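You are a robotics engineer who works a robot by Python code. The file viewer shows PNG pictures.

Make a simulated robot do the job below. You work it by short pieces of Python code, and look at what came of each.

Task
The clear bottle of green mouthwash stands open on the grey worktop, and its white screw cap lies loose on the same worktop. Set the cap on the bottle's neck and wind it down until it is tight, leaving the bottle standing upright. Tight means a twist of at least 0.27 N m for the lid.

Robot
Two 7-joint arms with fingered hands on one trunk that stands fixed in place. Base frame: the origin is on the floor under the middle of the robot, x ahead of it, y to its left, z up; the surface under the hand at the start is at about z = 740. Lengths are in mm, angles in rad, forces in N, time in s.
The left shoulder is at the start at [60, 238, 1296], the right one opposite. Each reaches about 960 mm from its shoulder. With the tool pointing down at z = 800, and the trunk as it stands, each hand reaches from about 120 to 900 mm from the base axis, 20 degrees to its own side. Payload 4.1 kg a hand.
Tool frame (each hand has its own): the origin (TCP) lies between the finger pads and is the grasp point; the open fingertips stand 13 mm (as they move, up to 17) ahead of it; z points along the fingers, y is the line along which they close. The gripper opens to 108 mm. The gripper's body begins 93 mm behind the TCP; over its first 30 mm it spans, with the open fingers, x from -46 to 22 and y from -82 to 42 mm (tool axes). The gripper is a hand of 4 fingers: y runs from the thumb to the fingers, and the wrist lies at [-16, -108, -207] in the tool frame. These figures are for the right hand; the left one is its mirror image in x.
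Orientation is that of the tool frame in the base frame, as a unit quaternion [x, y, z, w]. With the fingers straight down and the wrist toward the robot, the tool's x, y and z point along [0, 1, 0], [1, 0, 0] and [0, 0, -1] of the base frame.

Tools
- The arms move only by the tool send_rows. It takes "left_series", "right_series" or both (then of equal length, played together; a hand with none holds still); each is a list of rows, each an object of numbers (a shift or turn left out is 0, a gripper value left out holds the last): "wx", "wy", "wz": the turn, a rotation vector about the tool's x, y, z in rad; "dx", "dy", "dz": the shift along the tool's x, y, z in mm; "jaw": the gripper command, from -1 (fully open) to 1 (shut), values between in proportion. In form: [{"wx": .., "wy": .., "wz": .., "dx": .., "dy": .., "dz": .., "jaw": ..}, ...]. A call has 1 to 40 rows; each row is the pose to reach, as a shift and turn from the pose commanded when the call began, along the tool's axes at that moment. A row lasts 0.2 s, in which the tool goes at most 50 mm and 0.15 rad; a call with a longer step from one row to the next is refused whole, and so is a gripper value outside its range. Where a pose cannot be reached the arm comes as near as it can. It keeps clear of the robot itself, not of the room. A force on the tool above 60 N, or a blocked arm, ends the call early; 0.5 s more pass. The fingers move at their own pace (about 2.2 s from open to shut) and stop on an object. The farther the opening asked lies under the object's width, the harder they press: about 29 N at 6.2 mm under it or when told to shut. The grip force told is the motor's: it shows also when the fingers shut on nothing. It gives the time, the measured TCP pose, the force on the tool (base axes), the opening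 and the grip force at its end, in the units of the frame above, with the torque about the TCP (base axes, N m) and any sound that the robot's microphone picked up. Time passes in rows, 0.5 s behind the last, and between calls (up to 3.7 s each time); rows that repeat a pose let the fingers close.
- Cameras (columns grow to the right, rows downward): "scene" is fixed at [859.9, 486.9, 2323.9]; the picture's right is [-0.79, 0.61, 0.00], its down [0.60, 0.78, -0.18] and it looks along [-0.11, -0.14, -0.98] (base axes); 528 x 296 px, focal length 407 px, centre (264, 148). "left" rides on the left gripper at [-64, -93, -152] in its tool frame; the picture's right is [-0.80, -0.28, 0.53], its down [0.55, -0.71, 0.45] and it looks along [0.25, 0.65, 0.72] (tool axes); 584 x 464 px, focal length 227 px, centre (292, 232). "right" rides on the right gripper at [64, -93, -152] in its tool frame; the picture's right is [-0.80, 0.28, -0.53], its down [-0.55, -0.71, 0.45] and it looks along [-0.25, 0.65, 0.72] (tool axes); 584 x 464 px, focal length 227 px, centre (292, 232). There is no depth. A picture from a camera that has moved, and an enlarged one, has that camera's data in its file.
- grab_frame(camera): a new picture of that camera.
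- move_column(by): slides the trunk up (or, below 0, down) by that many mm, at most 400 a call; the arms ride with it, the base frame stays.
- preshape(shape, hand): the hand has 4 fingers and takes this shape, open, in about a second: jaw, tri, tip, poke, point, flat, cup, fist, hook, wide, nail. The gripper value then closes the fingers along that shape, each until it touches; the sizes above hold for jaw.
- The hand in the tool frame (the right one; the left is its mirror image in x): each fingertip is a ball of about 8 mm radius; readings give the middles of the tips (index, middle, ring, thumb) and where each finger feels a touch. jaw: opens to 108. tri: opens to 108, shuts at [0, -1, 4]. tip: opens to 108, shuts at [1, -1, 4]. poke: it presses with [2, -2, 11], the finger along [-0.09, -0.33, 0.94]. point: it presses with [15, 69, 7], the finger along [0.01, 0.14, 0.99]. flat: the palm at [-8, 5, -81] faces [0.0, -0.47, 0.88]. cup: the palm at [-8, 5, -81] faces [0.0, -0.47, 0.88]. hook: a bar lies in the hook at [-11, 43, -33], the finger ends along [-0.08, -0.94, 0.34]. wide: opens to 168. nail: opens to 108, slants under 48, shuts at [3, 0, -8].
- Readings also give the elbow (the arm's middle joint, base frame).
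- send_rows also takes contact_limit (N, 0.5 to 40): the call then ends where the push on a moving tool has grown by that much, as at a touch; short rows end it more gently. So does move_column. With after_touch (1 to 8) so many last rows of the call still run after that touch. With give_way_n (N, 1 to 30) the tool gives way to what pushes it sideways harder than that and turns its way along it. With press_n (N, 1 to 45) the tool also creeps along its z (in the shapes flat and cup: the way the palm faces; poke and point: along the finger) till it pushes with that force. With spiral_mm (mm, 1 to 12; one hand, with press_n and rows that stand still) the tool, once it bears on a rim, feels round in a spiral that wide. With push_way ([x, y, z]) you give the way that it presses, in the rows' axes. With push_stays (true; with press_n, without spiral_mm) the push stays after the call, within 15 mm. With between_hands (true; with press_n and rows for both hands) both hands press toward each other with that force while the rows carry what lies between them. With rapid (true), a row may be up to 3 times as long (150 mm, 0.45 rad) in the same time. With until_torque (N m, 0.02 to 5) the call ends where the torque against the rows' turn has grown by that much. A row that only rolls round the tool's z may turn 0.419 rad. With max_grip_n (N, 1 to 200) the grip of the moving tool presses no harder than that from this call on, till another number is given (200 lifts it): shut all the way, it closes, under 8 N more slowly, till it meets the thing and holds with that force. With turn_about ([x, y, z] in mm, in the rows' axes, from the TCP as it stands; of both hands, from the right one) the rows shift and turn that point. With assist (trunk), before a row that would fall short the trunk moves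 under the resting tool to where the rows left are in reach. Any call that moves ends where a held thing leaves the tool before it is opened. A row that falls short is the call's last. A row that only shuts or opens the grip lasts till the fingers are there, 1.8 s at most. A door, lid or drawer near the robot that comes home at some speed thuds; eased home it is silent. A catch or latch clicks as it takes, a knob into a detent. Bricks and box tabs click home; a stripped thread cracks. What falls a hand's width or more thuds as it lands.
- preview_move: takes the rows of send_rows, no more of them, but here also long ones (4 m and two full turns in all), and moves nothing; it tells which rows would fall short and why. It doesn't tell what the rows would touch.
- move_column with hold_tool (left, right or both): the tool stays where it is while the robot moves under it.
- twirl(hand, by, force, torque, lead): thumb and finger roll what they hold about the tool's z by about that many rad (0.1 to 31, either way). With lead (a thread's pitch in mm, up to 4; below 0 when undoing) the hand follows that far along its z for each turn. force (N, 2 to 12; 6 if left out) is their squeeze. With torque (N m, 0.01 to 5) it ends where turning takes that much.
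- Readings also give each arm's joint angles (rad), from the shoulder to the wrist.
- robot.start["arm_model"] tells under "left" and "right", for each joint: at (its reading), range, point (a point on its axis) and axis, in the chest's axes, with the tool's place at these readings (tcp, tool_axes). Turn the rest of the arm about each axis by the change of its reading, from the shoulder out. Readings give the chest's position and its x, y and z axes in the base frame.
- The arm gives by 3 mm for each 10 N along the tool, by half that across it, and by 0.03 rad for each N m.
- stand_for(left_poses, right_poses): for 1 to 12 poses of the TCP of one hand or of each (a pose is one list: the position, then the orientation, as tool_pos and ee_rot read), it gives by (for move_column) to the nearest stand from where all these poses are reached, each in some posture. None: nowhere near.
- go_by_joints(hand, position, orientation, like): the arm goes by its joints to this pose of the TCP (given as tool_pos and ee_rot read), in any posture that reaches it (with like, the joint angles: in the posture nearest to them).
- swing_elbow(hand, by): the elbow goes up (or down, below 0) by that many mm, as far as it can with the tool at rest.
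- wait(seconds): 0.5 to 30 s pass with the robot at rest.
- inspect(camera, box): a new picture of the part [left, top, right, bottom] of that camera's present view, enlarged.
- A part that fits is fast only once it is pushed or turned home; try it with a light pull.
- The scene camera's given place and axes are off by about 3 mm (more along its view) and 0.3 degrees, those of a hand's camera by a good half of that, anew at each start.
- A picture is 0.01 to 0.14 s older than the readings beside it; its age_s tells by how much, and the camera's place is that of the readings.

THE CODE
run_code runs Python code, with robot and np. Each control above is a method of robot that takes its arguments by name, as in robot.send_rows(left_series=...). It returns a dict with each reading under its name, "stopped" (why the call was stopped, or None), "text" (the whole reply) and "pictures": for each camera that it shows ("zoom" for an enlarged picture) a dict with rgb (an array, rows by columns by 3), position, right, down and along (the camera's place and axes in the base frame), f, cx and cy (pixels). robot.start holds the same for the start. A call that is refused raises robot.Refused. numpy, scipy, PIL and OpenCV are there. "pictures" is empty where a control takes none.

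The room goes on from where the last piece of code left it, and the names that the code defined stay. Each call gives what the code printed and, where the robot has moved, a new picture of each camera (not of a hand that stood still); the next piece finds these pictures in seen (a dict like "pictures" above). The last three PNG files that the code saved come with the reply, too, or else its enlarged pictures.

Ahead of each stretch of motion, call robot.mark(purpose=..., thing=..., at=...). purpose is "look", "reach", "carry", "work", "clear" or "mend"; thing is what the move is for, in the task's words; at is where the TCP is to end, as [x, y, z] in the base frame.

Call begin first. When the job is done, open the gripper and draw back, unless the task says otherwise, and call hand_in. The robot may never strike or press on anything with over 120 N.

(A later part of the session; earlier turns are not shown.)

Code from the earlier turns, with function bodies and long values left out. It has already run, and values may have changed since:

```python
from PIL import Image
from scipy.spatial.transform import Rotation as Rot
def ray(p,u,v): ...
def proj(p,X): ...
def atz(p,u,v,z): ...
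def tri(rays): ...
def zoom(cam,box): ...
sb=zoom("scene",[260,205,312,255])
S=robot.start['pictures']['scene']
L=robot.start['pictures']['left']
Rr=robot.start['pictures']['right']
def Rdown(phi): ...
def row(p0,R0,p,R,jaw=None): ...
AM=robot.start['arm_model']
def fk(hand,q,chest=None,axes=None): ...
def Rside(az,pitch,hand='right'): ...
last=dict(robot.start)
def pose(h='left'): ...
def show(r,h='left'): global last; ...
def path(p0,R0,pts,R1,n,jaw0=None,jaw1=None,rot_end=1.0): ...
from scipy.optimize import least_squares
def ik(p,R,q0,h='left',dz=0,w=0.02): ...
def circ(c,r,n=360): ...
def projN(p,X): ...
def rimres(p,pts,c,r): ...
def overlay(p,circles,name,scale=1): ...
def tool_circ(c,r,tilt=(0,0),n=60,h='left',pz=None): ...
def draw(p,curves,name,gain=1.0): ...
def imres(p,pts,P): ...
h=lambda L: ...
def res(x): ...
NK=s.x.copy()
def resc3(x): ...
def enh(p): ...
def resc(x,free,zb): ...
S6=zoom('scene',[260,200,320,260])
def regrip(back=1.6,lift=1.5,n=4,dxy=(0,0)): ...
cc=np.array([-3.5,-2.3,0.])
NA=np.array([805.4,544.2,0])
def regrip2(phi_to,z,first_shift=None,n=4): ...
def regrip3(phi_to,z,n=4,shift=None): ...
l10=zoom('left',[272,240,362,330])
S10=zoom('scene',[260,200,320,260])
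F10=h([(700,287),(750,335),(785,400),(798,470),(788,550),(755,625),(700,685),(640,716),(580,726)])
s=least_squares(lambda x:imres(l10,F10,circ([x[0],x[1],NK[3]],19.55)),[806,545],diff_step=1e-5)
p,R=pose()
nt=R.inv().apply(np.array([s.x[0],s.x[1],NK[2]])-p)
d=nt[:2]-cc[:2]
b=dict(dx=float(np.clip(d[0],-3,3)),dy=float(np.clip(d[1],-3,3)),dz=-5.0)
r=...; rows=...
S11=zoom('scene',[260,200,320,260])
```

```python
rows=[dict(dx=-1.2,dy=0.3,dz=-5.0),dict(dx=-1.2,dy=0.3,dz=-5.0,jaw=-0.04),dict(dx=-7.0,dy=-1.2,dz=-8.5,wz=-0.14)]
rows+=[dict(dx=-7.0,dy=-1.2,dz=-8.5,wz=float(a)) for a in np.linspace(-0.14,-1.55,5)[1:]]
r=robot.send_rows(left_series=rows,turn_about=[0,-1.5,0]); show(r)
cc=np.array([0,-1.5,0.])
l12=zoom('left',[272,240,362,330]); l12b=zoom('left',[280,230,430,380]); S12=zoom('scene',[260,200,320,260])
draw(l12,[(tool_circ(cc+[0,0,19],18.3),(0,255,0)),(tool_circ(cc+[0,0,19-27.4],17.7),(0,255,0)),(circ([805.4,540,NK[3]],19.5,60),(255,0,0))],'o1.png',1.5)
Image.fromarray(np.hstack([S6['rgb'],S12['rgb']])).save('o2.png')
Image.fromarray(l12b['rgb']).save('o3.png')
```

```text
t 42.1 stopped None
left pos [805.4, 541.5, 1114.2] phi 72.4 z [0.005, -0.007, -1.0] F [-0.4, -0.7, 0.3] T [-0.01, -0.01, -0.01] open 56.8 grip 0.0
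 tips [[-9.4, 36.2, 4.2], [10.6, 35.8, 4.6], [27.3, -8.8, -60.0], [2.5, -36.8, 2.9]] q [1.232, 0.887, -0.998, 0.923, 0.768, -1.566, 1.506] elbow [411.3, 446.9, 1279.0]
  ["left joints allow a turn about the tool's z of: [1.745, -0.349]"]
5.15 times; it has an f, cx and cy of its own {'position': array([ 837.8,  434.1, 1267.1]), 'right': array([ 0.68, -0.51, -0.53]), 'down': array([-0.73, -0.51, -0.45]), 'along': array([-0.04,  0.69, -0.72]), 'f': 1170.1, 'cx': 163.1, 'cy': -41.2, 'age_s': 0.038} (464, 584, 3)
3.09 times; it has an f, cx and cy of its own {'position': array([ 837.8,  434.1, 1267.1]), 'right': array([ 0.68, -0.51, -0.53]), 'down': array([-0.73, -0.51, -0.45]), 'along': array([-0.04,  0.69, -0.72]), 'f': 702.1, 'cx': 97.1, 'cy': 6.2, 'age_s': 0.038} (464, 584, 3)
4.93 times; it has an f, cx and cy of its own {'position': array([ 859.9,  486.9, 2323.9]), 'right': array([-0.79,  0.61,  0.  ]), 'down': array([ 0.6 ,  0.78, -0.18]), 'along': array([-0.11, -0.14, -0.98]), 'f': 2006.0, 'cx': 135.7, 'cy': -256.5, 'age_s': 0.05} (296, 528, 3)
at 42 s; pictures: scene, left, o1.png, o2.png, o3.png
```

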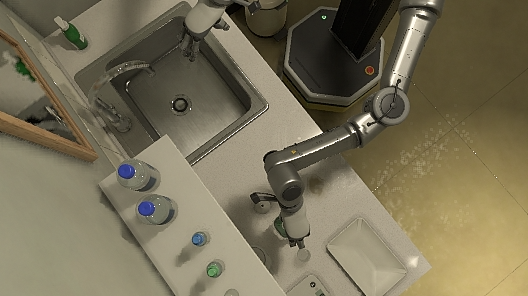

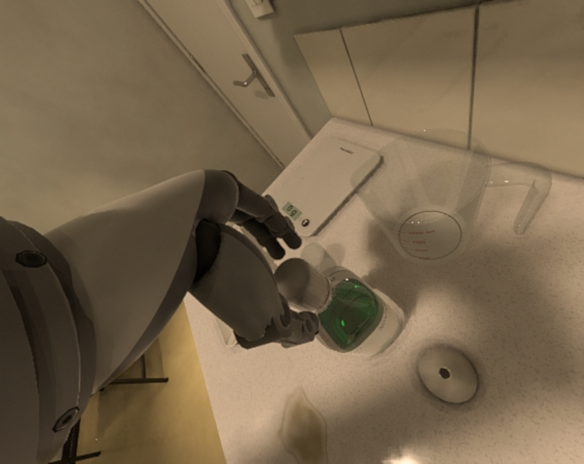

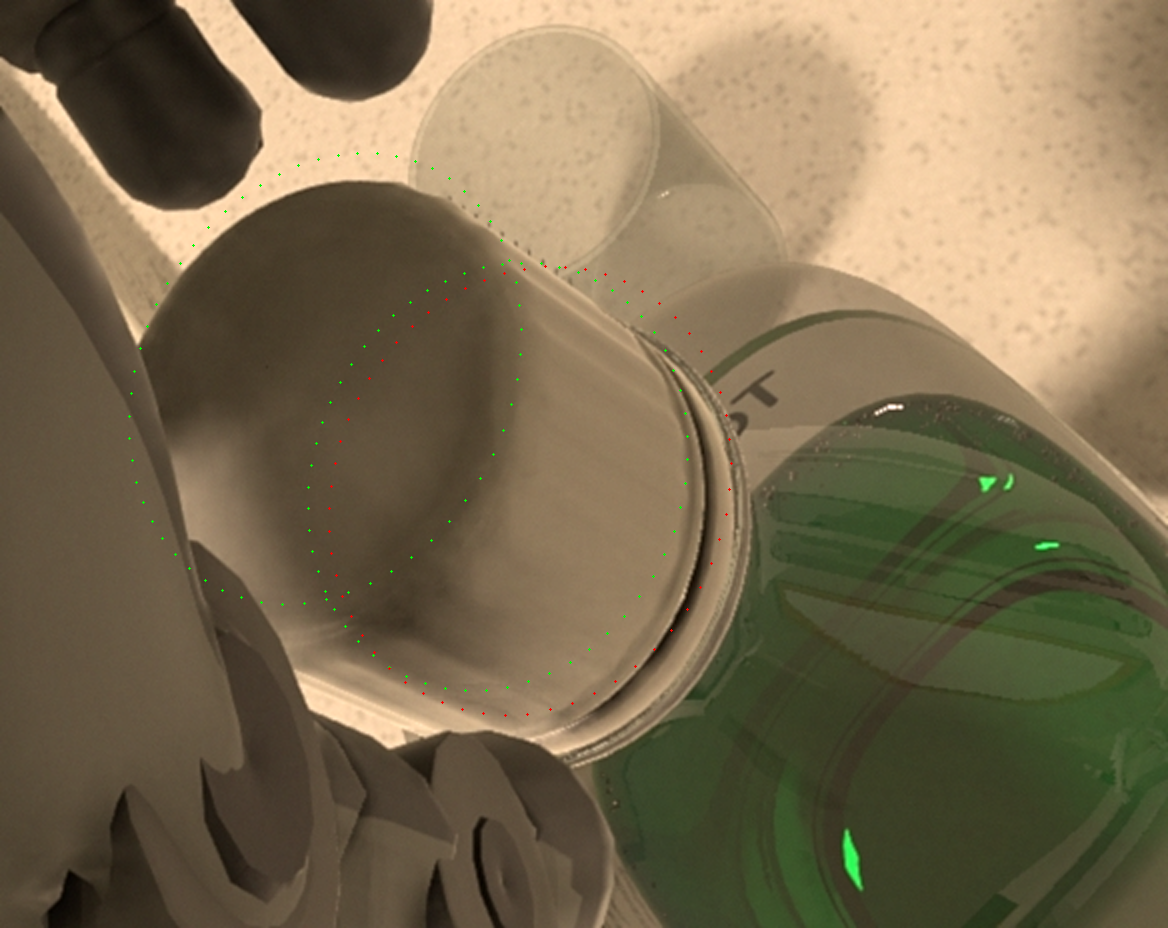

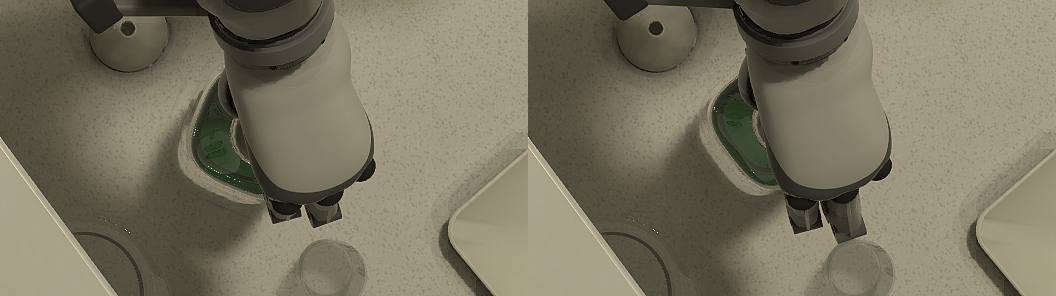

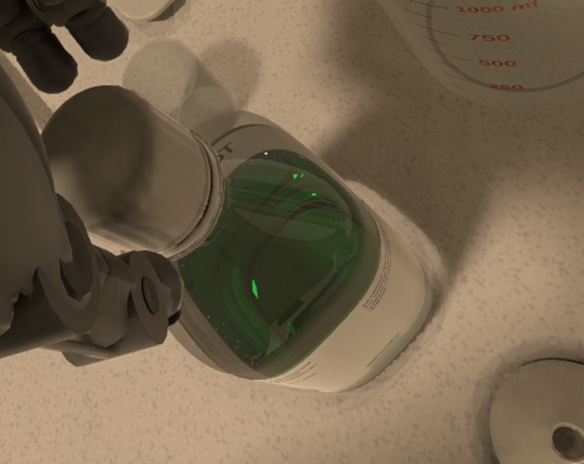

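```python
F12=h([(645,329),(700,378),(735,440),(751,510),(742,590),(712,660),(665,715),(615,750),(570,768)])
s=least_squares(lambda x:imres(l12,F12,circ([x[0],x[1],NK[3]],19.55)),[806,540],diff_step=1e-5);print('flange',s.x,np.abs(s.fun).max())
NB=s.x.copy()
p,R=pose(); nt=R.inv().apply(np.array([s.x[0],s.x[1],NK[2]])-p); print('neck in tool',nt)
def az(p,a,b,z):
    A=atz(p,*a,z);B=atz(p,*b,z);d=B-A;return round(np.degrees(np.arctan2(d[1],d[0]))%90,1),np.linalg.norm(d).round(1)
print('orig yaw',az(sb,(285,56),(338,79),1030),az(sb,(355,125),(335,185),1030),az(sb,(222,80),(202,135),1030),az(sb,(218,184),(275,208),1030))
print('width',np.linalg.norm(atz(sb,311,66,1030)-atz(sb,252,199,1030)),np.linalg.norm(atz(sb,212,107,1030)-atz(sb,346,157,1030)))
print('now yaw',az(S11,(190,96),(228,63),1030),az(S11,(270,60),(290,83),1030),az(S12,(181,132),(212,176),1030))
print('tap base',tri([ray(S,123,126),ray(Rr,285,243),ray(L,444,42)]))
for z in (1100,1150,1200,1250): print('spout if z',z,atz(S,153,73,z),atz(S,130,65,z))
print(proj(Rr,atz(S,153,73,1100)),proj(Rr,atz(S,153,73,1150)),proj(L,atz(S,153,73,1100)),proj(L,atz(S,153,73,1150)))
pR,RR=pose('right')
for P in [[650,320],[640,280],[660,270],[620,260]]:
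  for a,pit in [(65,15),(80,15),(65,25),(80,25)]:
    Rg=Rside(a,pit); G=np.array(P+[1005.]); pre=G-Rg.apply([0,0,110])
    rows=[row(pR,RR,pre,Rg),row(pR,RR,G,Rg)]
    print(P,a,pit,robot.preview_move(right_series=rows)['text'].split('right fingertips')[0].strip())
```

```text
flange [803.48 535.48] 0.17693956485241943
neck in tool [-0.05 -6.36 -9.32]
orig yaw (np.float64(29.0), np.float64(30.4)) (np.float64(32.7), np.float64(32.9)) (np.float64(31.7), np.float64(30.5)) (np.float64(29.9), np.float64(32.3))
width 75.90277186506368 75.04199274069546
now yaw (np.float64(2.7), np.float64(31.9)) (np.float64(3.3), np.float64(19.1)) (np.float64(87.8), np.float64(33.5))
tap base (array([1055.96,  -92.61,  901.9 ]), [np.float64(4.754041928678779), np.float64(3.9300365115228932), np.float64(1.85848462853035)])
spout if z 1100 [ 856.38  -91.98 1100.  ] [ 898.86 -158.51 1100.  ]
spout if z 1150 [ 856.52  -68.33 1150.  ] [ 897.27 -132.14 1150.  ]
spout if z 1200 [ 856.67  -44.68 1200.  ] [ 895.68 -105.77 1200.  ]
spout if z 1250 [ 856.81  -21.03 1250.  ] [ 894.09  -79.41 1250.  ]
[301.49 273.33] [306.28 259.21] [507.61 -42.98] [498.72 -66.83]
[650, 320] 65 15 right hand would fall short: row 1 (row 1: the arm would meet the robot's body; short by 15.0 mm and 0.052 rad; another posture of the arm reaches the last pose; with assist the robot looks for a place from which the rows are in reach)
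[650, 320] 80 15 right hand would fall short: row 2 (row 2: the arm would meet the robot's body; short by 28.0 mm and 0.0 rad; another posture of the arm reaches the last pose; with assist the robot looks for a place from which the rows are in reach)
[650, 320] 65 25 every row is in reach
[650, 320] 80 25 right hand would fall short: row 1, 2 (row 1: joint 5 at its end (1 is at the shoulder); short by 8.0 mm and 0.035 rad; another posture of the arm reaches the last pose; with assist the robot looks for a place from which the rows are in reach)
[640, 280] 65 15 right hand would fall short: row 1, 2 (row 1: joint 5 at its end (1 is at the shoulder); short by 76.0 mm and 0.314 rad; another posture of the arm reaches the last pose; with assist the robot looks for a place from which the rows are in reach)
[640, 280] 80 15 every row is in reach
[640, 280] 65 25 every row is in reach
[640, 280] 80 25 right hand would fall short: row 2 (row 2: the arm would meet the robot's body; short by 65.0 mm and 0.0 rad; another posture of the arm reaches the last pose; with assist the robot looks for a place from which the rows are in reach)
[660, 270] 65 15 right hand would fall short: row 1, 2 (row 1: joint 5 at its end (1 is at the shoulder); short by 76.0 mm and 0.314 rad; another posture of the arm reaches the last pose; with assist the robot looks for a place from which the rows are in reach)
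[660, 270] 80 15 every row is in reach
[660, 270] 65 25 every row is in reach
[660, 270] 80 25 right hand would fall short: row 2 (row 2: the arm would meet the robot's body; short by 27.0 mm and 0.0 rad; another posture of the arm reaches the last pose; with assist the robot looks for a place from which the rows are in reach)
[620, 260] 65 15 right hand would fall short: row 1, 2 (row 1: joint 5 at its end (1 is at the shoulder); short by 77.0 mm and 0.314 rad; another posture of the arm reaches the last pose; with assist the robot looks for a place from which the rows are in reach)
[620, 260] 80 15 every row is in reach
[620, 260] 65 25 every row is in reach
[620, 260] 80 25 right hand would fall short: row 2 (row 2: the arm would meet the robot's body; short by 58.0 mm and 0.0 rad; another posture of the arm reaches the last pose; with assist the robot looks for a place from which the rows are in reach)
at 42 s; pictures: scene
```

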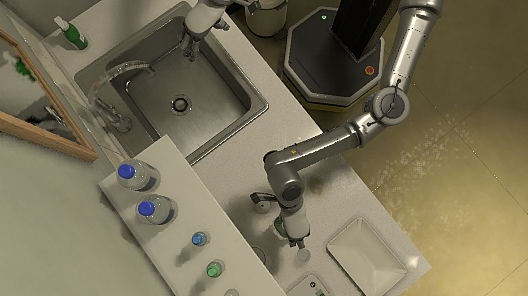

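```python
import io,contextlib
def quiet(f,*a,**k):
    with contextlib.redirect_stdout(io.StringIO()): return f(*a,**k)
pL,RL=pose('left'); pR,RR=pose('right')
rngR=np.array(AM['right']['range'])
for P in [[660,270],[680,260],[650,250],[690,290]]:
  for a,pit in [(65,25),(72,20),(80,15),(72,12),(80,20)]:
    Rg=Rside(a,pit); G=np.array(P+[995.]); pre=G-Rg.apply([0,0,120])
    n=16
    rr=quiet(path,pR,RR,[pre],Rg,n)
    ll=quiet(path,pL,RL,[[790,535,1145],[720,505,1150],[P[0],P[1]+60,1148],P+[1135]],Rdown(a-19),n)
    rr+=[row(pR,RR,pre+Rg.apply([0,0,k]),Rg) for k in (30,60,90,120,135,120,120,120)]
    ll+=[row(pL,RL,P+[1114],Rdown(a-19))]*5+[row(pL,RL,P+[1114],Rdown(a-19-k)) for k in (30,60,90)]
    print(P,a,pit,robot.preview_move(left_series=ll,right_series=rr)['text'].split('left fingertips')[0].strip())
```

```text
[660, 270] 65 25 every row is in reach
[660, 270] 72 20 right hand would fall short: row 13, 14, 15, 16, 17, 18, 19, 20, 21, 22, 23, 24 (row 13: joint 5 at its end (1 is at the shoulder); short by 6.0 mm and 0.017 rad; another posture of the arm reaches the last pose; with assist the robot looks for a place from which the rows are in reach)
[660, 270] 80 15 every row is in reach
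[660, 270] 72 12 right hand would fall short: row 18, 19, 20, 21, 22, 23, 24 (row 18: the arm would meet the robot's body; short by 30.0 mm and 0.0 rad; another posture of the arm reaches the last pose; with assist the robot looks for a place from which the rows are in reach)
[660, 270] 80 20 every row is in reach
[680, 260] 65 25 every row is in reach
[680, 260] 72 20 right hand would fall short: row 14, 15, 16, 17, 18, 19, 20, 21, 22, 23, 24 (row 14: joint 5 at its end (1 is at the shoulder); short by 14.0 mm and 0.052 rad; another posture of the arm reaches the last pose; with assist the robot looks for a place from which the rows are in reach)
[680, 260] 80 15 every row is in reach
[680, 260] 72 12 right hand would fall short: row 19, 20, 21, 22, 23, 24 (row 19: the arm would meet the robot's body; short by 31.0 mm and 0.0 rad; another posture of the arm reaches the last pose; with assist the robot looks for a place from which the rows are in reach)
[680, 260] 80 20 every row is in reach
[650, 250] 65 25 every row is in reach
[650, 250] 72 20 right hand would fall short: row 13, 14, 15, 16, 17, 18, 19, 20, 21, 22, 23, 24 (row 13: joint 5 at its end (1 is at the shoulder); short by 5.0 mm and 0.017 rad; another posture of the arm reaches the last pose; with assist the robot looks for a place from which the rows are in reach)
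[650, 250] 80 15 every row is in reach
[650, 250] 72 12 right hand would fall short: row 18, 19, 20, 21, 22, 23, 24 (row 18: the arm would meet the robot's body; short by 10.0 mm and 0.0 rad; another posture of the arm reaches the last pose; with assist the robot looks for a place from which the rows are in reach)
[650, 250] 80 20 every row is in reach
[690, 290] 65 25 every row is in reach
[690, 290] 72 20 right hand would fall short: row 14, 15, 16, 17, 18, 19, 20, 21, 22, 23, 24 (row 14: joint 5 at its end (1 is at the shoulder); short by 19.0 mm and 0.07 rad; another posture of the arm reaches the last pose; with assist the robot looks for a place from which the rows are in reach)
[690, 290] 80 15 every row is in reach
[690, 290] 72 12 right hand would fall short: row 17, 18, 19, 20, 21, 22, 23, 24 (row 17: the arm would meet the robot's body; short by 5.0 mm and 0.0 rad; another posture of the arm reaches the last pose; with assist the robot looks for a place from which the rows are in reach)
[690, 290] 80 20 every row is in reach
at 42 s; pictures: scene
```

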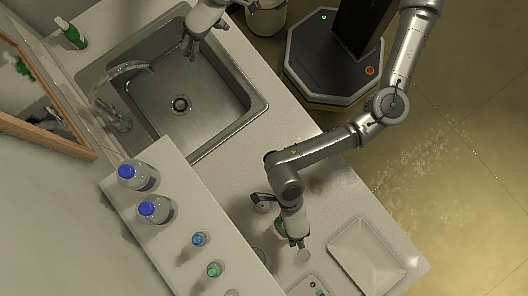

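```python
def ik2(h,p,R,q0,w=0.5):
    rg=np.array(AM[h]['range']); ch=np.array(last['chest position'])
    def res(q):
        t,Rq,_=fk(h,q,ch,last['chest axes']); return np.r_[(t-p),200*(Rq.inv()*R).as_rotvec(),w*(q-q0)]
    s=least_squares(res,np.clip(q0,rg[:,0]+1e-3,rg[:,1]-1e-3),bounds=(rg[:,0],rg[:,1])); return s.x,np.linalg.norm(s.fun[:6])
def trace(h,rows):
    p0,R0=pose(h); q=np.array(last[h+'_joint angles']); out=[]
    for r in rows:
        p=p0+R0.apply([r['dx'],r['dy'],r['dz']]);R=R0*Rot.from_rotvec([r['wx'],r['wy'],r['wz']])
        q,e=ik2(h,p,R,q); out.append((q.copy(),e,fk(h,q,last['chest position'],last['chest axes'])[2]))
    return out
P=[670,275]
for a,pit in [(55,25),(60,30),(65,25),(80,15),(80,20),(90,15),(90,25),(100,15)]:
    Rg=Rside(a,pit); G=np.array(P+[995.]); pre=G-Rg.apply([0,0,120])
    rr=quiet(path,pR,RR,[pre],Rg,16)+[row(pR,RR,pre+Rg.apply([0,0,k]),Rg) for k in (30,60,90,120)]
    o=trace('right',rr)
    print(a,pit,robot.preview_move(right_series=rr)['text'].split('right fingertips')[0].strip()[:90])
    for i in (7,11,15,19): print('   ',i,o[i][0],round(o[i][1],1),'elbow',o[i][2][3].round(),'wrist',o[i][2][5].round())
```

```text
55 25 every row is in reach
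    7 [ 1.53  0.57 -1.11  1.73 -2.34  1.38 -1.18] 0.0 elbow [ 471. -307. 1340.] wrist [ 494.   26. 1344.]
    11 [ 1.29  0.41 -1.17  1.86 -2.85  1.44 -0.68] 0.0 elbow [ 466. -276. 1228.] wrist [ 439.   58. 1205.]
    15 [ 1.66  0.22 -1.75  1.76 -2.86  1.44  0.19] 0.0 elbow [ 473. -167. 1327.] wrist [ 407.   89. 1118.]
    19 [ 1.59 -0.03 -1.76  1.23 -2.86  1.17  0.11] 0.0 elbow [ 446.  -87. 1274.] wrist [ 470.  178. 1068.]
60 30 every row is in reach
    7 [ 1.55  0.57 -1.11  1.67 -2.28  1.35 -1.28] 0.0 elbow [ 471. -306. 1346.] wrist [ 508.   25. 1356.]
    11 [ 1.32  0.44 -1.15  1.81 -2.73  1.36 -0.8 ] 0.0 elbow [ 468. -283. 1243.] wrist [ 459.   52. 1226.]
    15 [ 1.55  0.33 -1.58  1.77 -2.86  1.33 -0.11] 0.0 elbow [ 478. -216. 1302.] wrist [ 431.   77. 1144.]
    19 [ 1.53  0.04 -1.65  1.26 -2.86  1.09 -0.11] 0.0 elbow [ 456. -116. 1264.] wrist [ 483.  167. 1084.]
65 25 every row is in reach
    7 [ 1.5   0.61 -1.08  1.69 -2.28  1.27 -1.31] 0.0 elbow [ 468. -322. 1332.] wrist [ 514.    7. 1347.]
    11 [ 1.22  0.48 -1.09  1.84 -2.79  1.22 -0.86] 0.0 elbow [ 456. -311. 1212.] wrist [ 470.   25. 1207.]
    15 [ 1.96  0.12 -2.13  1.76 -2.86  1.15  0.63] 0.0 elbow [ 443. -104. 1420.] wrist [ 444.   46. 1118.]
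    19 [ 1.82 -0.1  -2.11  1.26 -2.79  0.94  0.48] 0.0 elbow [ 428.  -44. 1339.] wrist [ 490.  145. 1068.]
80 15 every row is in reach
    7 [ 1.39  0.65 -1.02  1.64 -2.2   1.07 -1.5 ] 0.0 elbow [ 459. -353. 1298.] wrist [ 545.  -33. 1329.]
    11 [ 1.01  0.54 -0.93  1.71 -2.67  0.77 -1.19] 0.0 elbow [ 421. -354. 1150.] wrist [ 522.  -35. 1168.]
    15 [ 0.69  0.33 -0.75  1.61 -2.86  0.51 -1.29] 0.0 elbow [ 346. -314. 1030.] wrist [ 508.  -21. 1064.]
    19 [ 0.67 -0.05 -0.57  1.21 -2.86  0.38 -1.66] 0.0 elbow [ 325. -175. 1009.] wrist [ 528.   93. 1033.]
80 20 every row is in reach
    7 [ 1.42  0.64 -1.03  1.62 -2.18  1.11 -1.52] 0.0 elbow [ 462. -345. 1309.] wrist [ 546.  -24. 1340.]
    11 [ 1.08  0.54 -0.97  1.71 -2.61  0.84 -1.2 ] 0.0 elbow [ 434. -348. 1174.] wrist [ 523.  -26. 1190.]
    15 [ 0.78  0.38 -0.81  1.65 -2.86  0.63 -1.21] 0.0 elbow [ 373. -320. 1061.] wrist [ 509.  -14. 1092.]
    19 [ 0.65 -0.09 -0.5   1.24 -2.86  0.5  -1.79] 0.0 elbow [ 318. -162. 1007.] wrist [ 529.   97. 1051.]
90 15 every row is in reach
    7 [ 1.37  0.65 -1.    1.55 -2.08  1.   -1.7 ] 0.0 elbow [ 458. -354. 1291.] wrist [ 572.  -44. 1333.]
    11 [ 1.03  0.55 -0.94  1.53 -2.3   0.56 -1.57] 0.0 elbow [ 425. -356. 1159.] wrist [ 566.  -54. 1170.]
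    15 [ 0.9   0.45 -0.99  1.37 -2.33  0.19 -1.56] 0.0 elbow [ 398. -334. 1099.] wrist [ 562.  -45. 1064.]
    19 [ 0.93  0.14 -0.95  1.07 -2.46  0.16 -1.58] 0.0 elbow [ 399. -217. 1080.] wrist [ 562.   71. 1033.]
90 25 every row is in reach
    7 [ 1.44  0.63 -1.03  1.52 -2.06  1.07 -1.72] 0.0 elbow [ 464. -338. 1312.] wrist [ 572.  -26. 1354.]
    11 [ 1.15  0.55 -0.98  1.54 -2.29  0.72 -1.55] 0.0 elbow [ 443. -344. 1196.] wrist [ 566.  -34. 1212.]
    15 [ 0.98  0.46 -0.96  1.45 -2.4   0.45 -1.52] 0.0 elbow [ 417. -329. 1126.] wrist [ 562.  -28. 1119.]
    19 [ 0.99  0.16 -0.96  1.14 -2.56  0.38 -1.51] 0.0 elbow [ 414. -218. 1102.] wrist [ 562.   81. 1068.]
100 15 right hand would fall short: row 20 (row 20: joint 7 at its end (1 is at the shoulder); sh
    7 [ 1.35  0.63 -0.98  1.44 -1.94  0.96 -1.91] 0.0 elbow [ 460. -348. 1282.] wrist [ 599.  -51. 1336.]
    11 [ 1.02  0.49 -0.92  1.31 -1.78  0.5  -2.18] 0.0 elbow [ 424. -339. 1146.] wrist [ 612.  -66. 1172.]
    15 [ 0.75  0.22 -0.68  1.09 -1.37  0.46 -2.92] 0.0 elbow [ 363. -268. 1038.] wrist [ 619.  -59. 1064.]
    19 [ 0.75 -0.08 -0.56  0.87 -1.57  0.43 -3.  ] 2.3 elbow [ 344. -159. 1030.] wrist [ 597.   56. 1036.]
at 42 s; pictures: scene
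```

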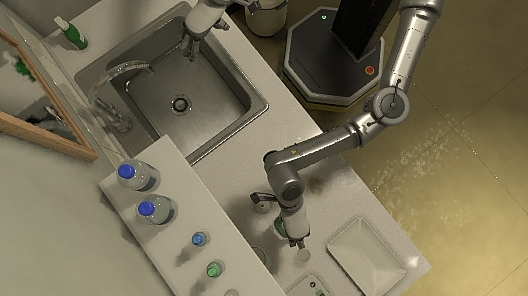

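```python
robot.mark(purpose="reach",thing="white screw cap",at=[803.5,537,1116])
b=dict(dx=0.0,dy=-4.7,dz=-1.5)
r=robot.send_rows(left_series=[b,dict(b,jaw=1.0),dict(b,jaw=1.0)]); show(r)
if r['left_finger_force']>15:
    robot.mark(purpose="carry",thing="bottle of mouthwash",at=[670,275,1116])
    r=robot.send_rows(left_series=[dict(dz=-2),dict(dz=-5),dict(dz=-9),dict(dz=-13)]); show(r)
l13=zoom('left',[272,230,422,380])
```

```text
t 44.4 stopped None
left pos [804.3, 537.1, 1116.1] phi 72.2 z [0.001, -0.004, -1.0] F [-0.8, -0.3, -0.1] T [-0.02, 0.0, -0.05] open 25.1 grip 28.6
 tips [[-8.3, 22.7, 4.1], [9.8, 20.4, 4.6], [27.3, -5.9, -67.7], [1.2, -24.3, 3.1]] q [1.23, 0.887, -0.997, 0.941, 0.764, -1.58, 1.511] elbow [414.0, 443.5, 1277.5]
  ['left_mean force: [-0.33, -0.55, -0.04]', 'left_touch: [[-8.4, 16.8, 5.2], [7.9, 16.0, 4.3], -, [-0.2, -18.6, 3.5]]', 'right_mean force: [0.37, 0.16, -0.02]', "left joints allow a turn about the tool's z of: [1.745, -0.349]"]
t 45.7 stopped None
left pos [804.6, 536.3, 1127.5] phi 72.2 z [-0.001, -0.006, -1.0] F [0.4, 0.8, -4.2] T [0.01, -0.01, 0.01] open 24.7 grip 29.3
 tips [[-9.7, 20.6, 4.2], [9.8, 20.4, 4.6], [27.2, -3.8, -71.3], [1.2, -24.3, 3.1]] q [1.248, 0.892, -0.99, 0.941, 0.766, -1.597, 1.497] elbow [411.2, 443.8, 1285.5]
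  ['left_touch: [[-9.4, 17.1, 4.5], [6.5, 15.8, 4.0], -, [0.2, -18.8, 3.0]]', "left joints allow a turn about the tool's z of: [1.745, -0.349]"]
3.09 times; it has an f, cx and cy of its own {'position': array([ 836.7,  429.7, 1281.5]), 'right': array([ 0.67, -0.51, -0.53]), 'down': array([-0.74, -0.51, -0.45]), 'along': array([-0.04,  0.69, -0.72]), 'f': 702.1, 'cx': 121.9, 'cy': 6.2, 'age_s': 0.045} (464, 584, 3)
at 46 s; pictures: scene, left, 153_zoom.png
```

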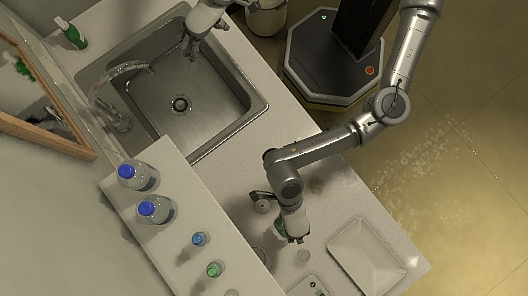

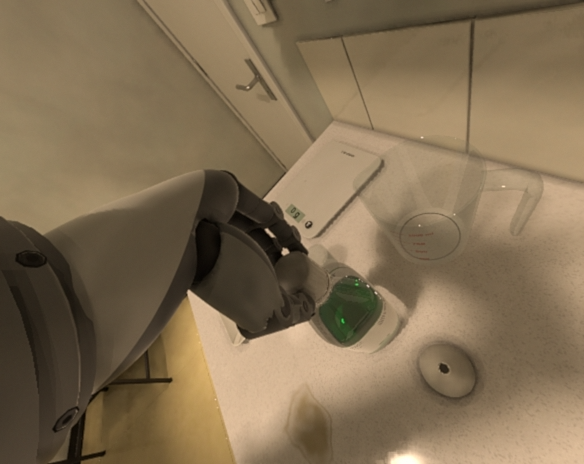

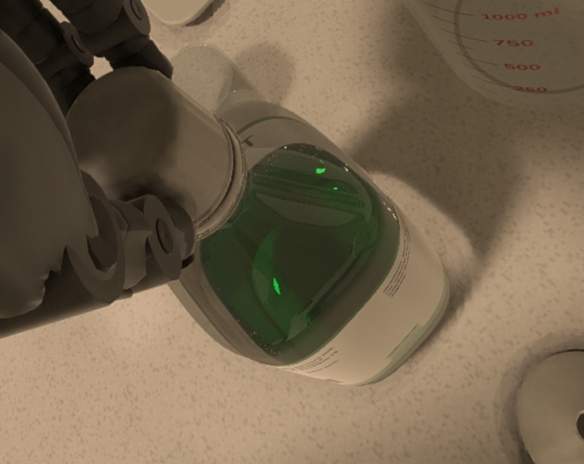

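```python
pL,RL=pose('left'); pR,RR=pose('right')
P=[670,275]
Rg=Rside(90,25); G=np.array(P+[997.]); pre=G-Rg.apply([0,0,125])
n=18
rr=path(pR,RR,[pre],Rg,n)
ll=path(pL,RL,[[765,536,1136],[715,505,1138],[680,400,1138],P+[1124]],Rdown(71.5),n)
pv=robot.preview_move(left_series=ll,right_series=rr)['text'];print(pv)
if pv.startswith('every row'):
    robot.mark(purpose="carry",thing="bottle of mouthwash",at=[670,275,1116])
    r=robot.send_rows(left_series=ll,right_series=rr); show(r); show(r,'right')
```

```text
max step 22.8 0.083
max step 26.3 0.001
every row is in reach
left fingertips at the last pose, as now bent (base frame): [[687.0, 292.0, 1120.0], [666.0, 298.0, 1120.0], [642.0, 280.0, 1195.0], [661.0, 253.0, 1121.0]]
right fingertips at the last pose, as now bent (base frame): [[729.0, 168.0, 1057.0], [730.0, 160.0, 1040.0], [730.0, 148.0, 1026.0], [607.0, 159.0, 1044.0]]
t 51.0 stopped None
left pos [667.4, 274.5, 1123.7] phi 71.6 z [0.006, -0.001, -1.0] F [-0.5, 0.2, -4.2] T [-0.02, 0.01, -0.04] open 24.3 grip 28.9
 tips [[-9.7, 20.6, 4.2], [10.9, 19.1, 4.7], [27.2, -3.8, -71.3], [1.2, -24.3, 3.1]] q [1.599, 1.004, -1.576, 1.902, 1.286, -1.798, 2.45] elbow [406.3, 440.8, 1395.8]
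  ['left_touch: [[-8.9, 16.4, 3.5], [6.8, 14.7, 4.3], -, [1.1, -19.4, 2.9]]', "left joints allow a turn about the tool's z of: [5.061, -1.396]", "right joints allow a turn about the tool's z of: [2.618, -2.094]"]
t 51.0 stopped None
right pos [669.2, 159.9, 1050.3] phi -0.0 z [0.001, 0.904, -0.427] F [0.1, -0.2, 0.0] T [-0.02, 0.0, 0.01] open 107.6 grip 0.1
 tips [[9.4, 60.4, 4.2], [-10.4, 62.5, 4.4], [-27.2, 61.9, -1.2], [-7.4, -60.5, 2.5]] q [0.962, 0.475, -0.939, 1.492, -2.416, 0.478, -1.513] elbow [410.7, -337.6, 1125.8]
  ['left_touch: [[-8.9, 16.4, 3.5], [6.8, 14.7, 4.3], -, [1.1, -19.4, 2.9]]', "left joints allow a turn about the tool's z of: [5.061, -1.396]", "right joints allow a turn about the tool's z of: [2.618, -2.094]"]
at 51 s; pictures: scene, right, left
```

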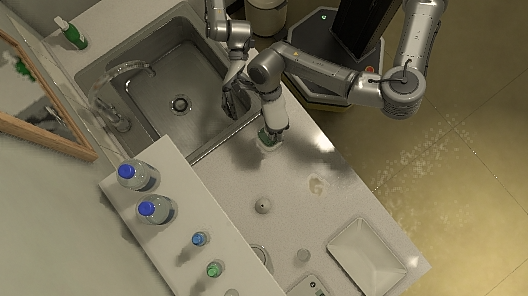

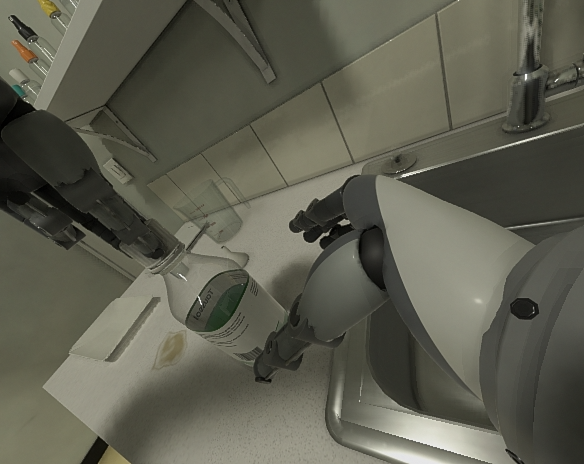

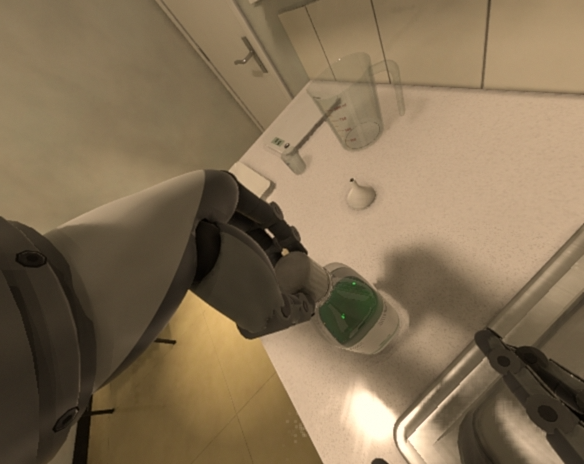

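```python
r=robot.send_rows(left_series=[dict(dz=2.0*i) for i in range(1,8)],contact_limit=4); show(r)
r14=zoom('right',[120,205,205,290]); r14b=zoom('right',[130,220,320,400]); l14=zoom('left',[272,230,432,380])
p,R=pose(); Bc=p+R.apply([-1.2,-1.2,0]); print(Bc)
def sq(c,z,yaw,w=75.5,rc=17):
    pts=[]
    for k in range(4):
        cx,cy=np.array([(1,1),(-1,1),(-1,-1),(1,-1)][k])*(w/2-rc)
        for a in np.linspace(k*90,k*90+90,7): pts.append([cx+rc*np.cos(np.radians(a)),cy+rc*np.sin(np.radians(a)),0])
    pts=np.array(pts+[pts[0]]); out=[]
    for A,B in zip(pts[:-1],pts[1:]):
        m=max(1,int(np.linalg.norm(B-A)/4)); out+=[A+(B-A)*i/m for i in range(m)]
    return Rot.from_euler('z',yaw,degrees=True).apply(np.array(out))+[c[0],c[1],z]
cur=[(sq(Bc,915,0),(255,0,0)),(sq(Bc,1020,0),(0,255,255)),(circ([Bc[0],Bc[1],1090],19.55,40),(255,255,0))]
draw(r14b,cur,'o1.png',1.4); draw(l14,cur,'o2.png',1.4); draw(r14,[],'o3.png',2.0)
```

```text
t 53.5 stopped stopped in row 7 (left hand): the force on the tool changed by as much as was asked; the commanded pose now lies on the row's line, as far along as the tool got
left pos [670.5, 275.2, 1117.1] phi 71.6 z [0.006, -0.001, -1.0] F [-0.5, 0.0, -3.2] T [-0.02, 0.03, 0.01] open 24.6 grip 29.5
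 tips [[-9.2, 21.3, 4.2], [10.9, 19.1, 4.7], [27.2, -3.8, -71.3], [1.2, -24.3, 3.1]] q [1.585, 0.997, -1.58, 1.894, 1.272, -1.787, 2.449] elbow [407.4, 443.7, 1389.2]
  ['left_touch: [[-8.0, 17.0, 3.8], [6.8, 15.4, 4.4], -, [-0.6, -18.9, 2.9]]', "left joints allow a turn about the tool's z of: [5.061, -0.698]", "stopped in row 7 (left hand): the force on the tool changed by as much as was asked; the commanded pose now lies on the row's line, as far along as the tool got"]
5.46 times; it has an f, cx and cy of its own {'position': array([ 575.4,   51.7, 1172.3]), 'right': array([ 0.28, -0.82, -0.5 ]), 'down': array([-0.7 ,  0.17, -0.69]), 'along': array([ 0.65,  0.54, -0.53]), 'f': 1238.9, 'cx': 998.9, 'cy': 147.4, 'age_s': 0.019} (464, 584, 3)
2.58 times; it has an f, cx and cy of its own {'position': array([ 575.4,   51.7, 1172.3]), 'right': array([ 0.28, -0.82, -0.5 ]), 'down': array([-0.7 ,  0.17, -0.69]), 'along': array([ 0.65,  0.54, -0.53]), 'f': 585.1, 'cx': 464.7, 'cy': 30.9, 'age_s': 0.019} (464, 584, 3)
3.09 times; it has an f, cx and cy of its own {'position': array([ 701.4,  166.3, 1267.9]), 'right': array([ 0.67, -0.52, -0.53]), 'down': array([-0.74, -0.5 , -0.45]), 'along': array([-0.03,  0.69, -0.72]), 'f': 702.1, 'cx': 106.4, 'cy': 6.2, 'age_s': 0.038} (464, 584, 3)
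[ 671.26  273.68 1117.11]
at 53 s; pictures: scene, left, o1.png, o2.png, o3.png
```

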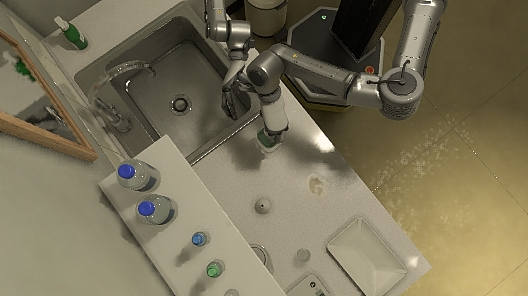

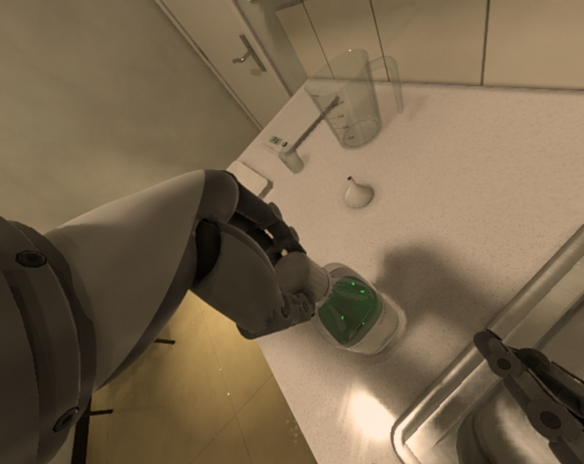

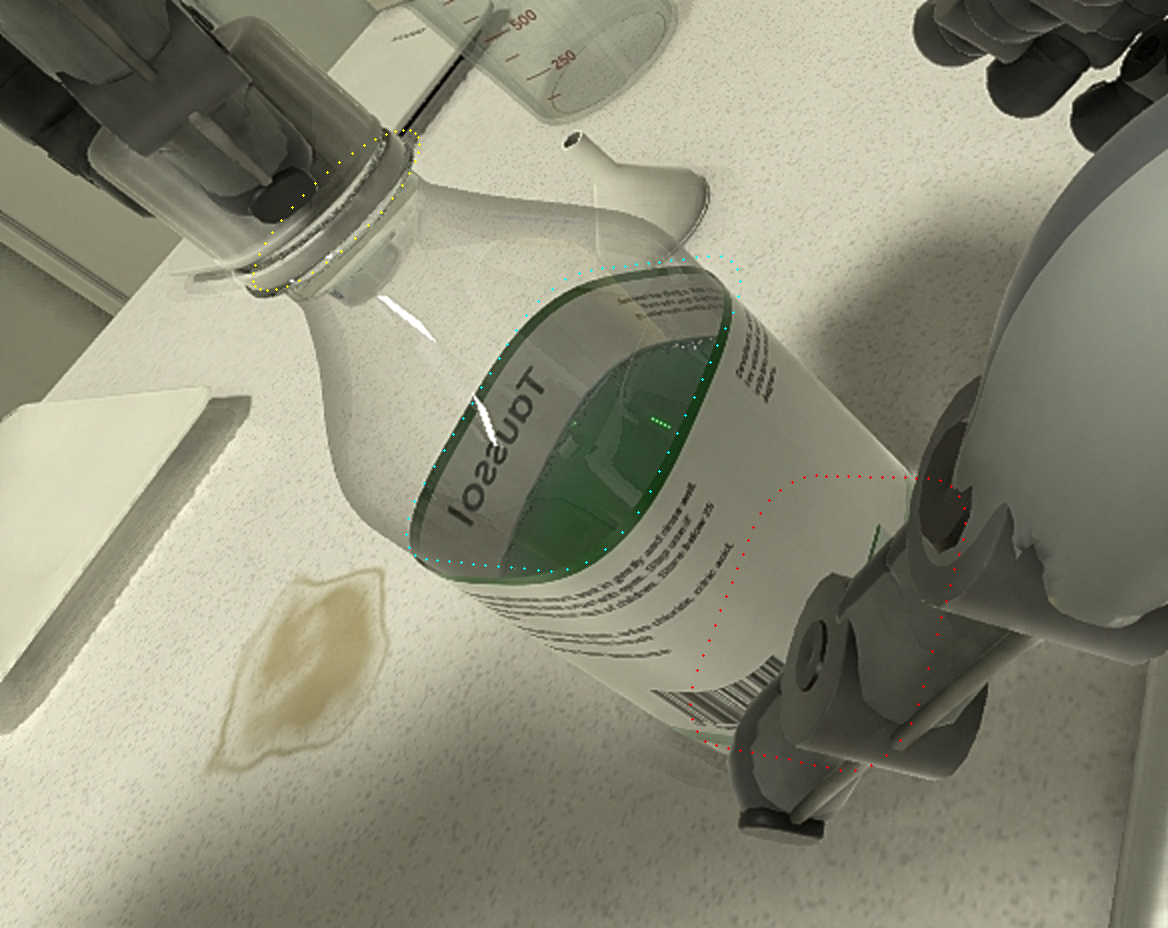

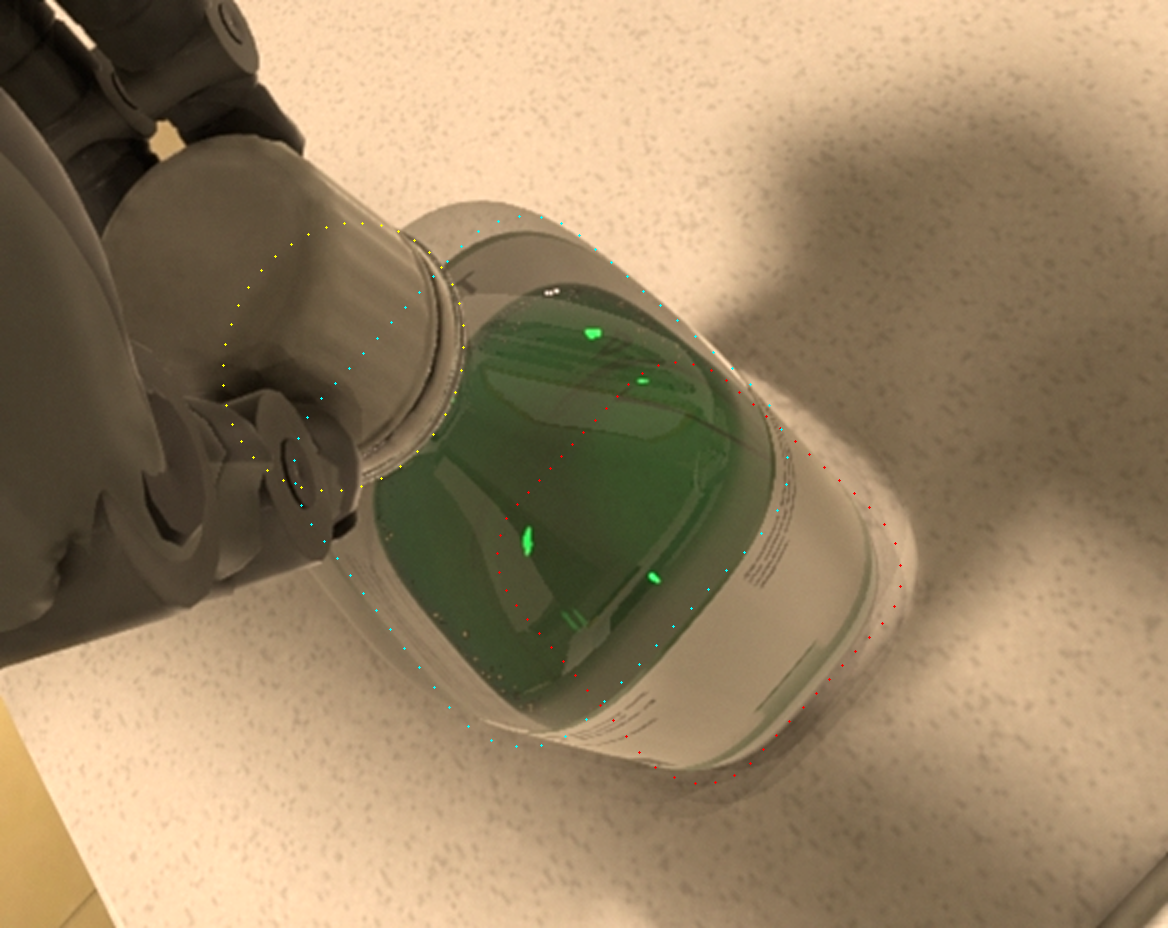

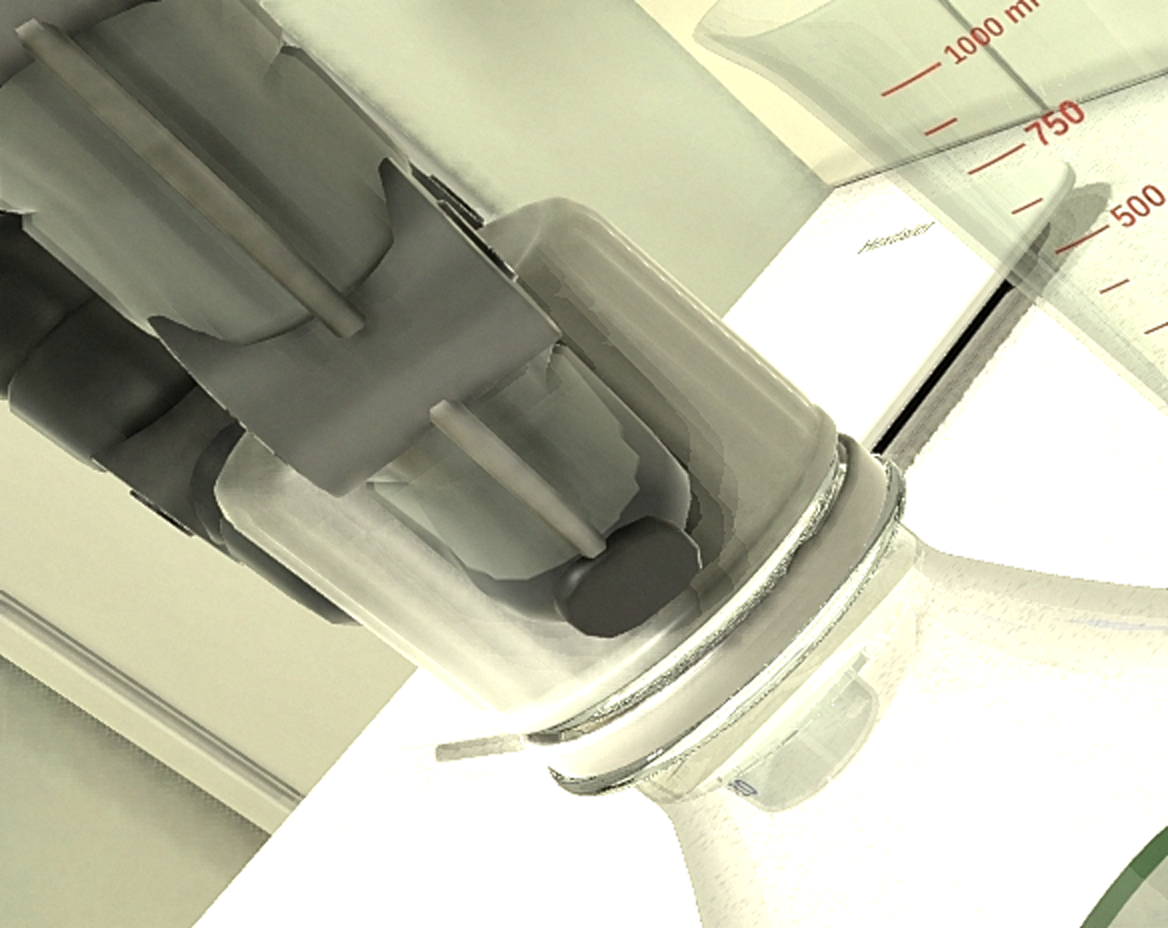

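```python
pR,RR=pose('right')
G=np.array([670.0,276,997])
robot.mark(purpose="reach",thing="bottle of mouthwash",at=G.tolist())
rr=path(pR,RR,[G],Rg,7,-1,-0.9)
rr+=[dict(rr[-1],jaw=1.0),dict(rr[-1],jaw=1.0)]
ll=[dict(dz=min(1.5,0.5*(i+1))) for i in range(len(rr))]
r=robot.send_rows(left_series=ll,right_series=rr); show(r); show(r,'right')
print(r['right_touch'])
```

```text
max step 24.0 0.001
t 57.2 stopped None
left pos [668.9, 275.1, 1115.6] phi 71.6 z [0.006, -0.001, -1.0] F [-1.3, 0.0, 1.0] T [-0.01, 0.06, 0.0] open 24.5 grip 29.0
 tips [[-10.4, 21.5, 4.1], [10.9, 19.1, 4.7], [27.2, -3.8, -71.3], [1.2, -24.3, 3.1]] q [1.583, 0.998, -1.58, 1.897, 1.271, -1.789, 2.45] elbow [404.2, 444.2, 1383.6]
  ['left_mean force: [-1.38, 0.48, 0.42]', 'left_touch: [[-8.8, 15.3, 4.8], [7.0, 14.7, 4.7], -, [-0.2, -19.0, 2.9]]', 'right_mean force: [1.16, -0.46, 0.44]', 'right_touch: [[8.1, 39.8, 3.8], [-10.1, 40.5, 4.0], [-27.3, 40.2, 1.0], [-4.5, -34.5, 1.5]]', "left joints allow a turn about the tool's z of: [5.061, -0.698]", "right joints allow a turn about the tool's z of: [1.92, -1.396]"]
t 57.2 stopped None
right pos [666.6, 276.0, 998.0] phi 0.0 z [0.0, 0.905, -0.425] F [1.5, 0.3, 0.0] T [0.0, 0.03, -0.02] open 63.8 grip 29.0
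 tips [[8.7, 44.3, 3.9], [-9.8, 45.4, 3.3], [-27.1, 45.4, -0.4], [-3.8, -39.1, 3.2]] q [0.977, 0.161, -0.942, 1.18, -2.594, 0.415, -1.497] elbow [408.1, -221.5, 1097.7]
  ['left_mean force: [-1.38, 0.48, 0.42]', 'left_touch: [[-8.8, 15.3, 4.8], [7.0, 14.7, 4.7], -, [-0.2, -19.0, 2.9]]', 'right_mean force: [1.16, -0.46, 0.44]', 'right_touch: [[8.1, 39.8, 3.8], [-10.1, 40.5, 4.0], [-27.3, 40.2, 1.0], [-4.5, -34.5, 1.5]]', "left joints allow a turn about the tool's z of: [5.061, -0.698]", "right joints allow a turn about the tool's z of: [1.92, -1.396]"]
[[8.1, 39.8, 3.8], [-10.1, 40.5, 4.0], [-27.3, 40.2, 1.0], [-4.5, -34.5, 1.5]]
at 57 s; pictures: scene, right
```

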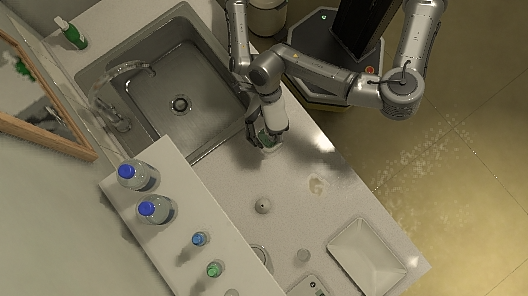

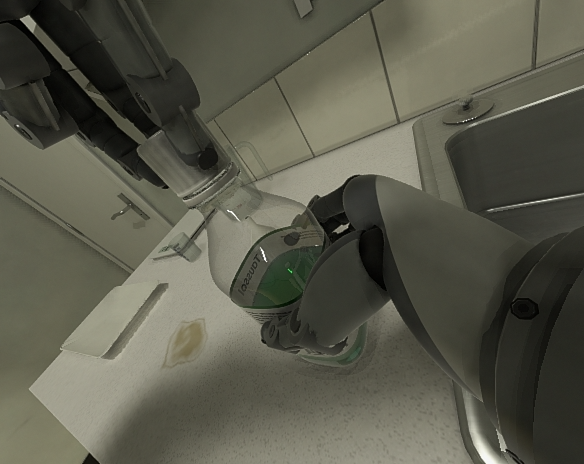

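```python
r15=zoom('right',[125,110,265,230])
robot.mark(purpose="work",thing="white screw cap",at=[669,275,1115])
rows=[dict(wz=0.07*i,dz=0.03*i) for i in range(1,24)]
r=robot.send_rows(left_series=rows,turn_about=[-1.2,-1.5,0],until_torque=0.36); show(r); show(r,'right')
r16=zoom('right',[125,110,265,230])
Image.fromarray(np.clip(np.hstack([r15['rgb'],r16['rgb']])*1.5,0,255).astype(np.uint8)).save('o1.png')
```

```text
3.87 times; it has an f, cx and cy of its own {'position': array([ 573.7,  168.4, 1118.4]), 'right': array([ 0.28, -0.82, -0.5 ]), 'down': array([-0.7 ,  0.18, -0.69]), 'along': array([ 0.65,  0.54, -0.53]), 'f': 877.6, 'cx': 667.1, 'cy': 471.7, 'age_s': 0.036} (464, 584, 3)
t 59.7 stopped stopped in row 8 (left hand): the torque grew by the amount asked; the commanded pose is now the measured one
left pos [670.0, 275.5, 1115.1] phi 44.7 z [-0.0, 0.004, -1.0] F [0.3, 0.8, -1.0] T [0.03, 0.02, 0.17] open 25.6 grip 28.7
 tips [[-7.5, 21.7, 4.2], [8.8, 20.1, 4.1], [27.2, -3.8, -71.3], [1.2, -24.3, 3.1]] q [1.562, 1.117, -1.606, 2.032, 1.061, -1.552, 2.079] elbow [377.3, 479.1, 1389.6]
  ['left_touch: [[-6.6, 17.5, 4.4], [5.7, 15.4, 3.8], -, [0.5, -18.8, 2.8]]', 'right_touch: [[8.9, 38.9, 3.9], [-11.1, 39.5, 4.5], [-26.7, 39.2, 0.5], [-4.2, -35.0, 1.9]]', "left joints allow a turn about the tool's z of: [4.538, -1.222]", 'stopped in row 8 (left hand): the torque grew by the amount asked; the commanded pose is now the measured one']
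t 59.7 stopped stopped in row 8 (left hand): the torque grew by the amount asked; the commanded pose is now the measured one
right pos [668.9, 276.7, 996.1] phi -1.2 z [0.02, 0.904, -0.427] F [-0.6, -0.4, 0.5] T [-0.01, 0.02, -0.2] open 61.2 grip 29.8
 tips [[8.7, 44.3, 3.9], [-9.4, 44.4, 3.8], [-27.1, 45.4, -0.4], [-3.6, -40.1, 3.2]] q [0.958, 0.152, -0.915, 1.196, -2.637, 0.44, -1.485] elbow [406.1, -219.0, 1092.2]
  ['left_touch: [[-6.6, 17.5, 4.4], [5.7, 15.4, 3.8], -, [0.5, -18.8, 2.8]]', 'right_touch: [[8.9, 38.9, 3.9], [-11.1, 39.5, 4.5], [-26.7, 39.2, 0.5], [-4.2, -35.0, 1.9]]', "left joints allow a turn about the tool's z of: [4.538, -1.222]", 'stopped in row 8 (left hand): the torque grew by the amount asked; the commanded pose is now the measured one']
3.87 times; it has an f, cx and cy of its own {'position': array([ 573. ,  167.5, 1118.9]), 'right': array([ 0.27, -0.83, -0.49]), 'down': array([-0.7 ,  0.19, -0.69]), 'along': array([ 0.66,  0.53, -0.53]), 'f': 877.6, 'cx': 667.1, 'cy': 471.7, 'age_s': 0.041} (464, 584, 3)
at 60 s; pictures: scene, left, o1.png
```

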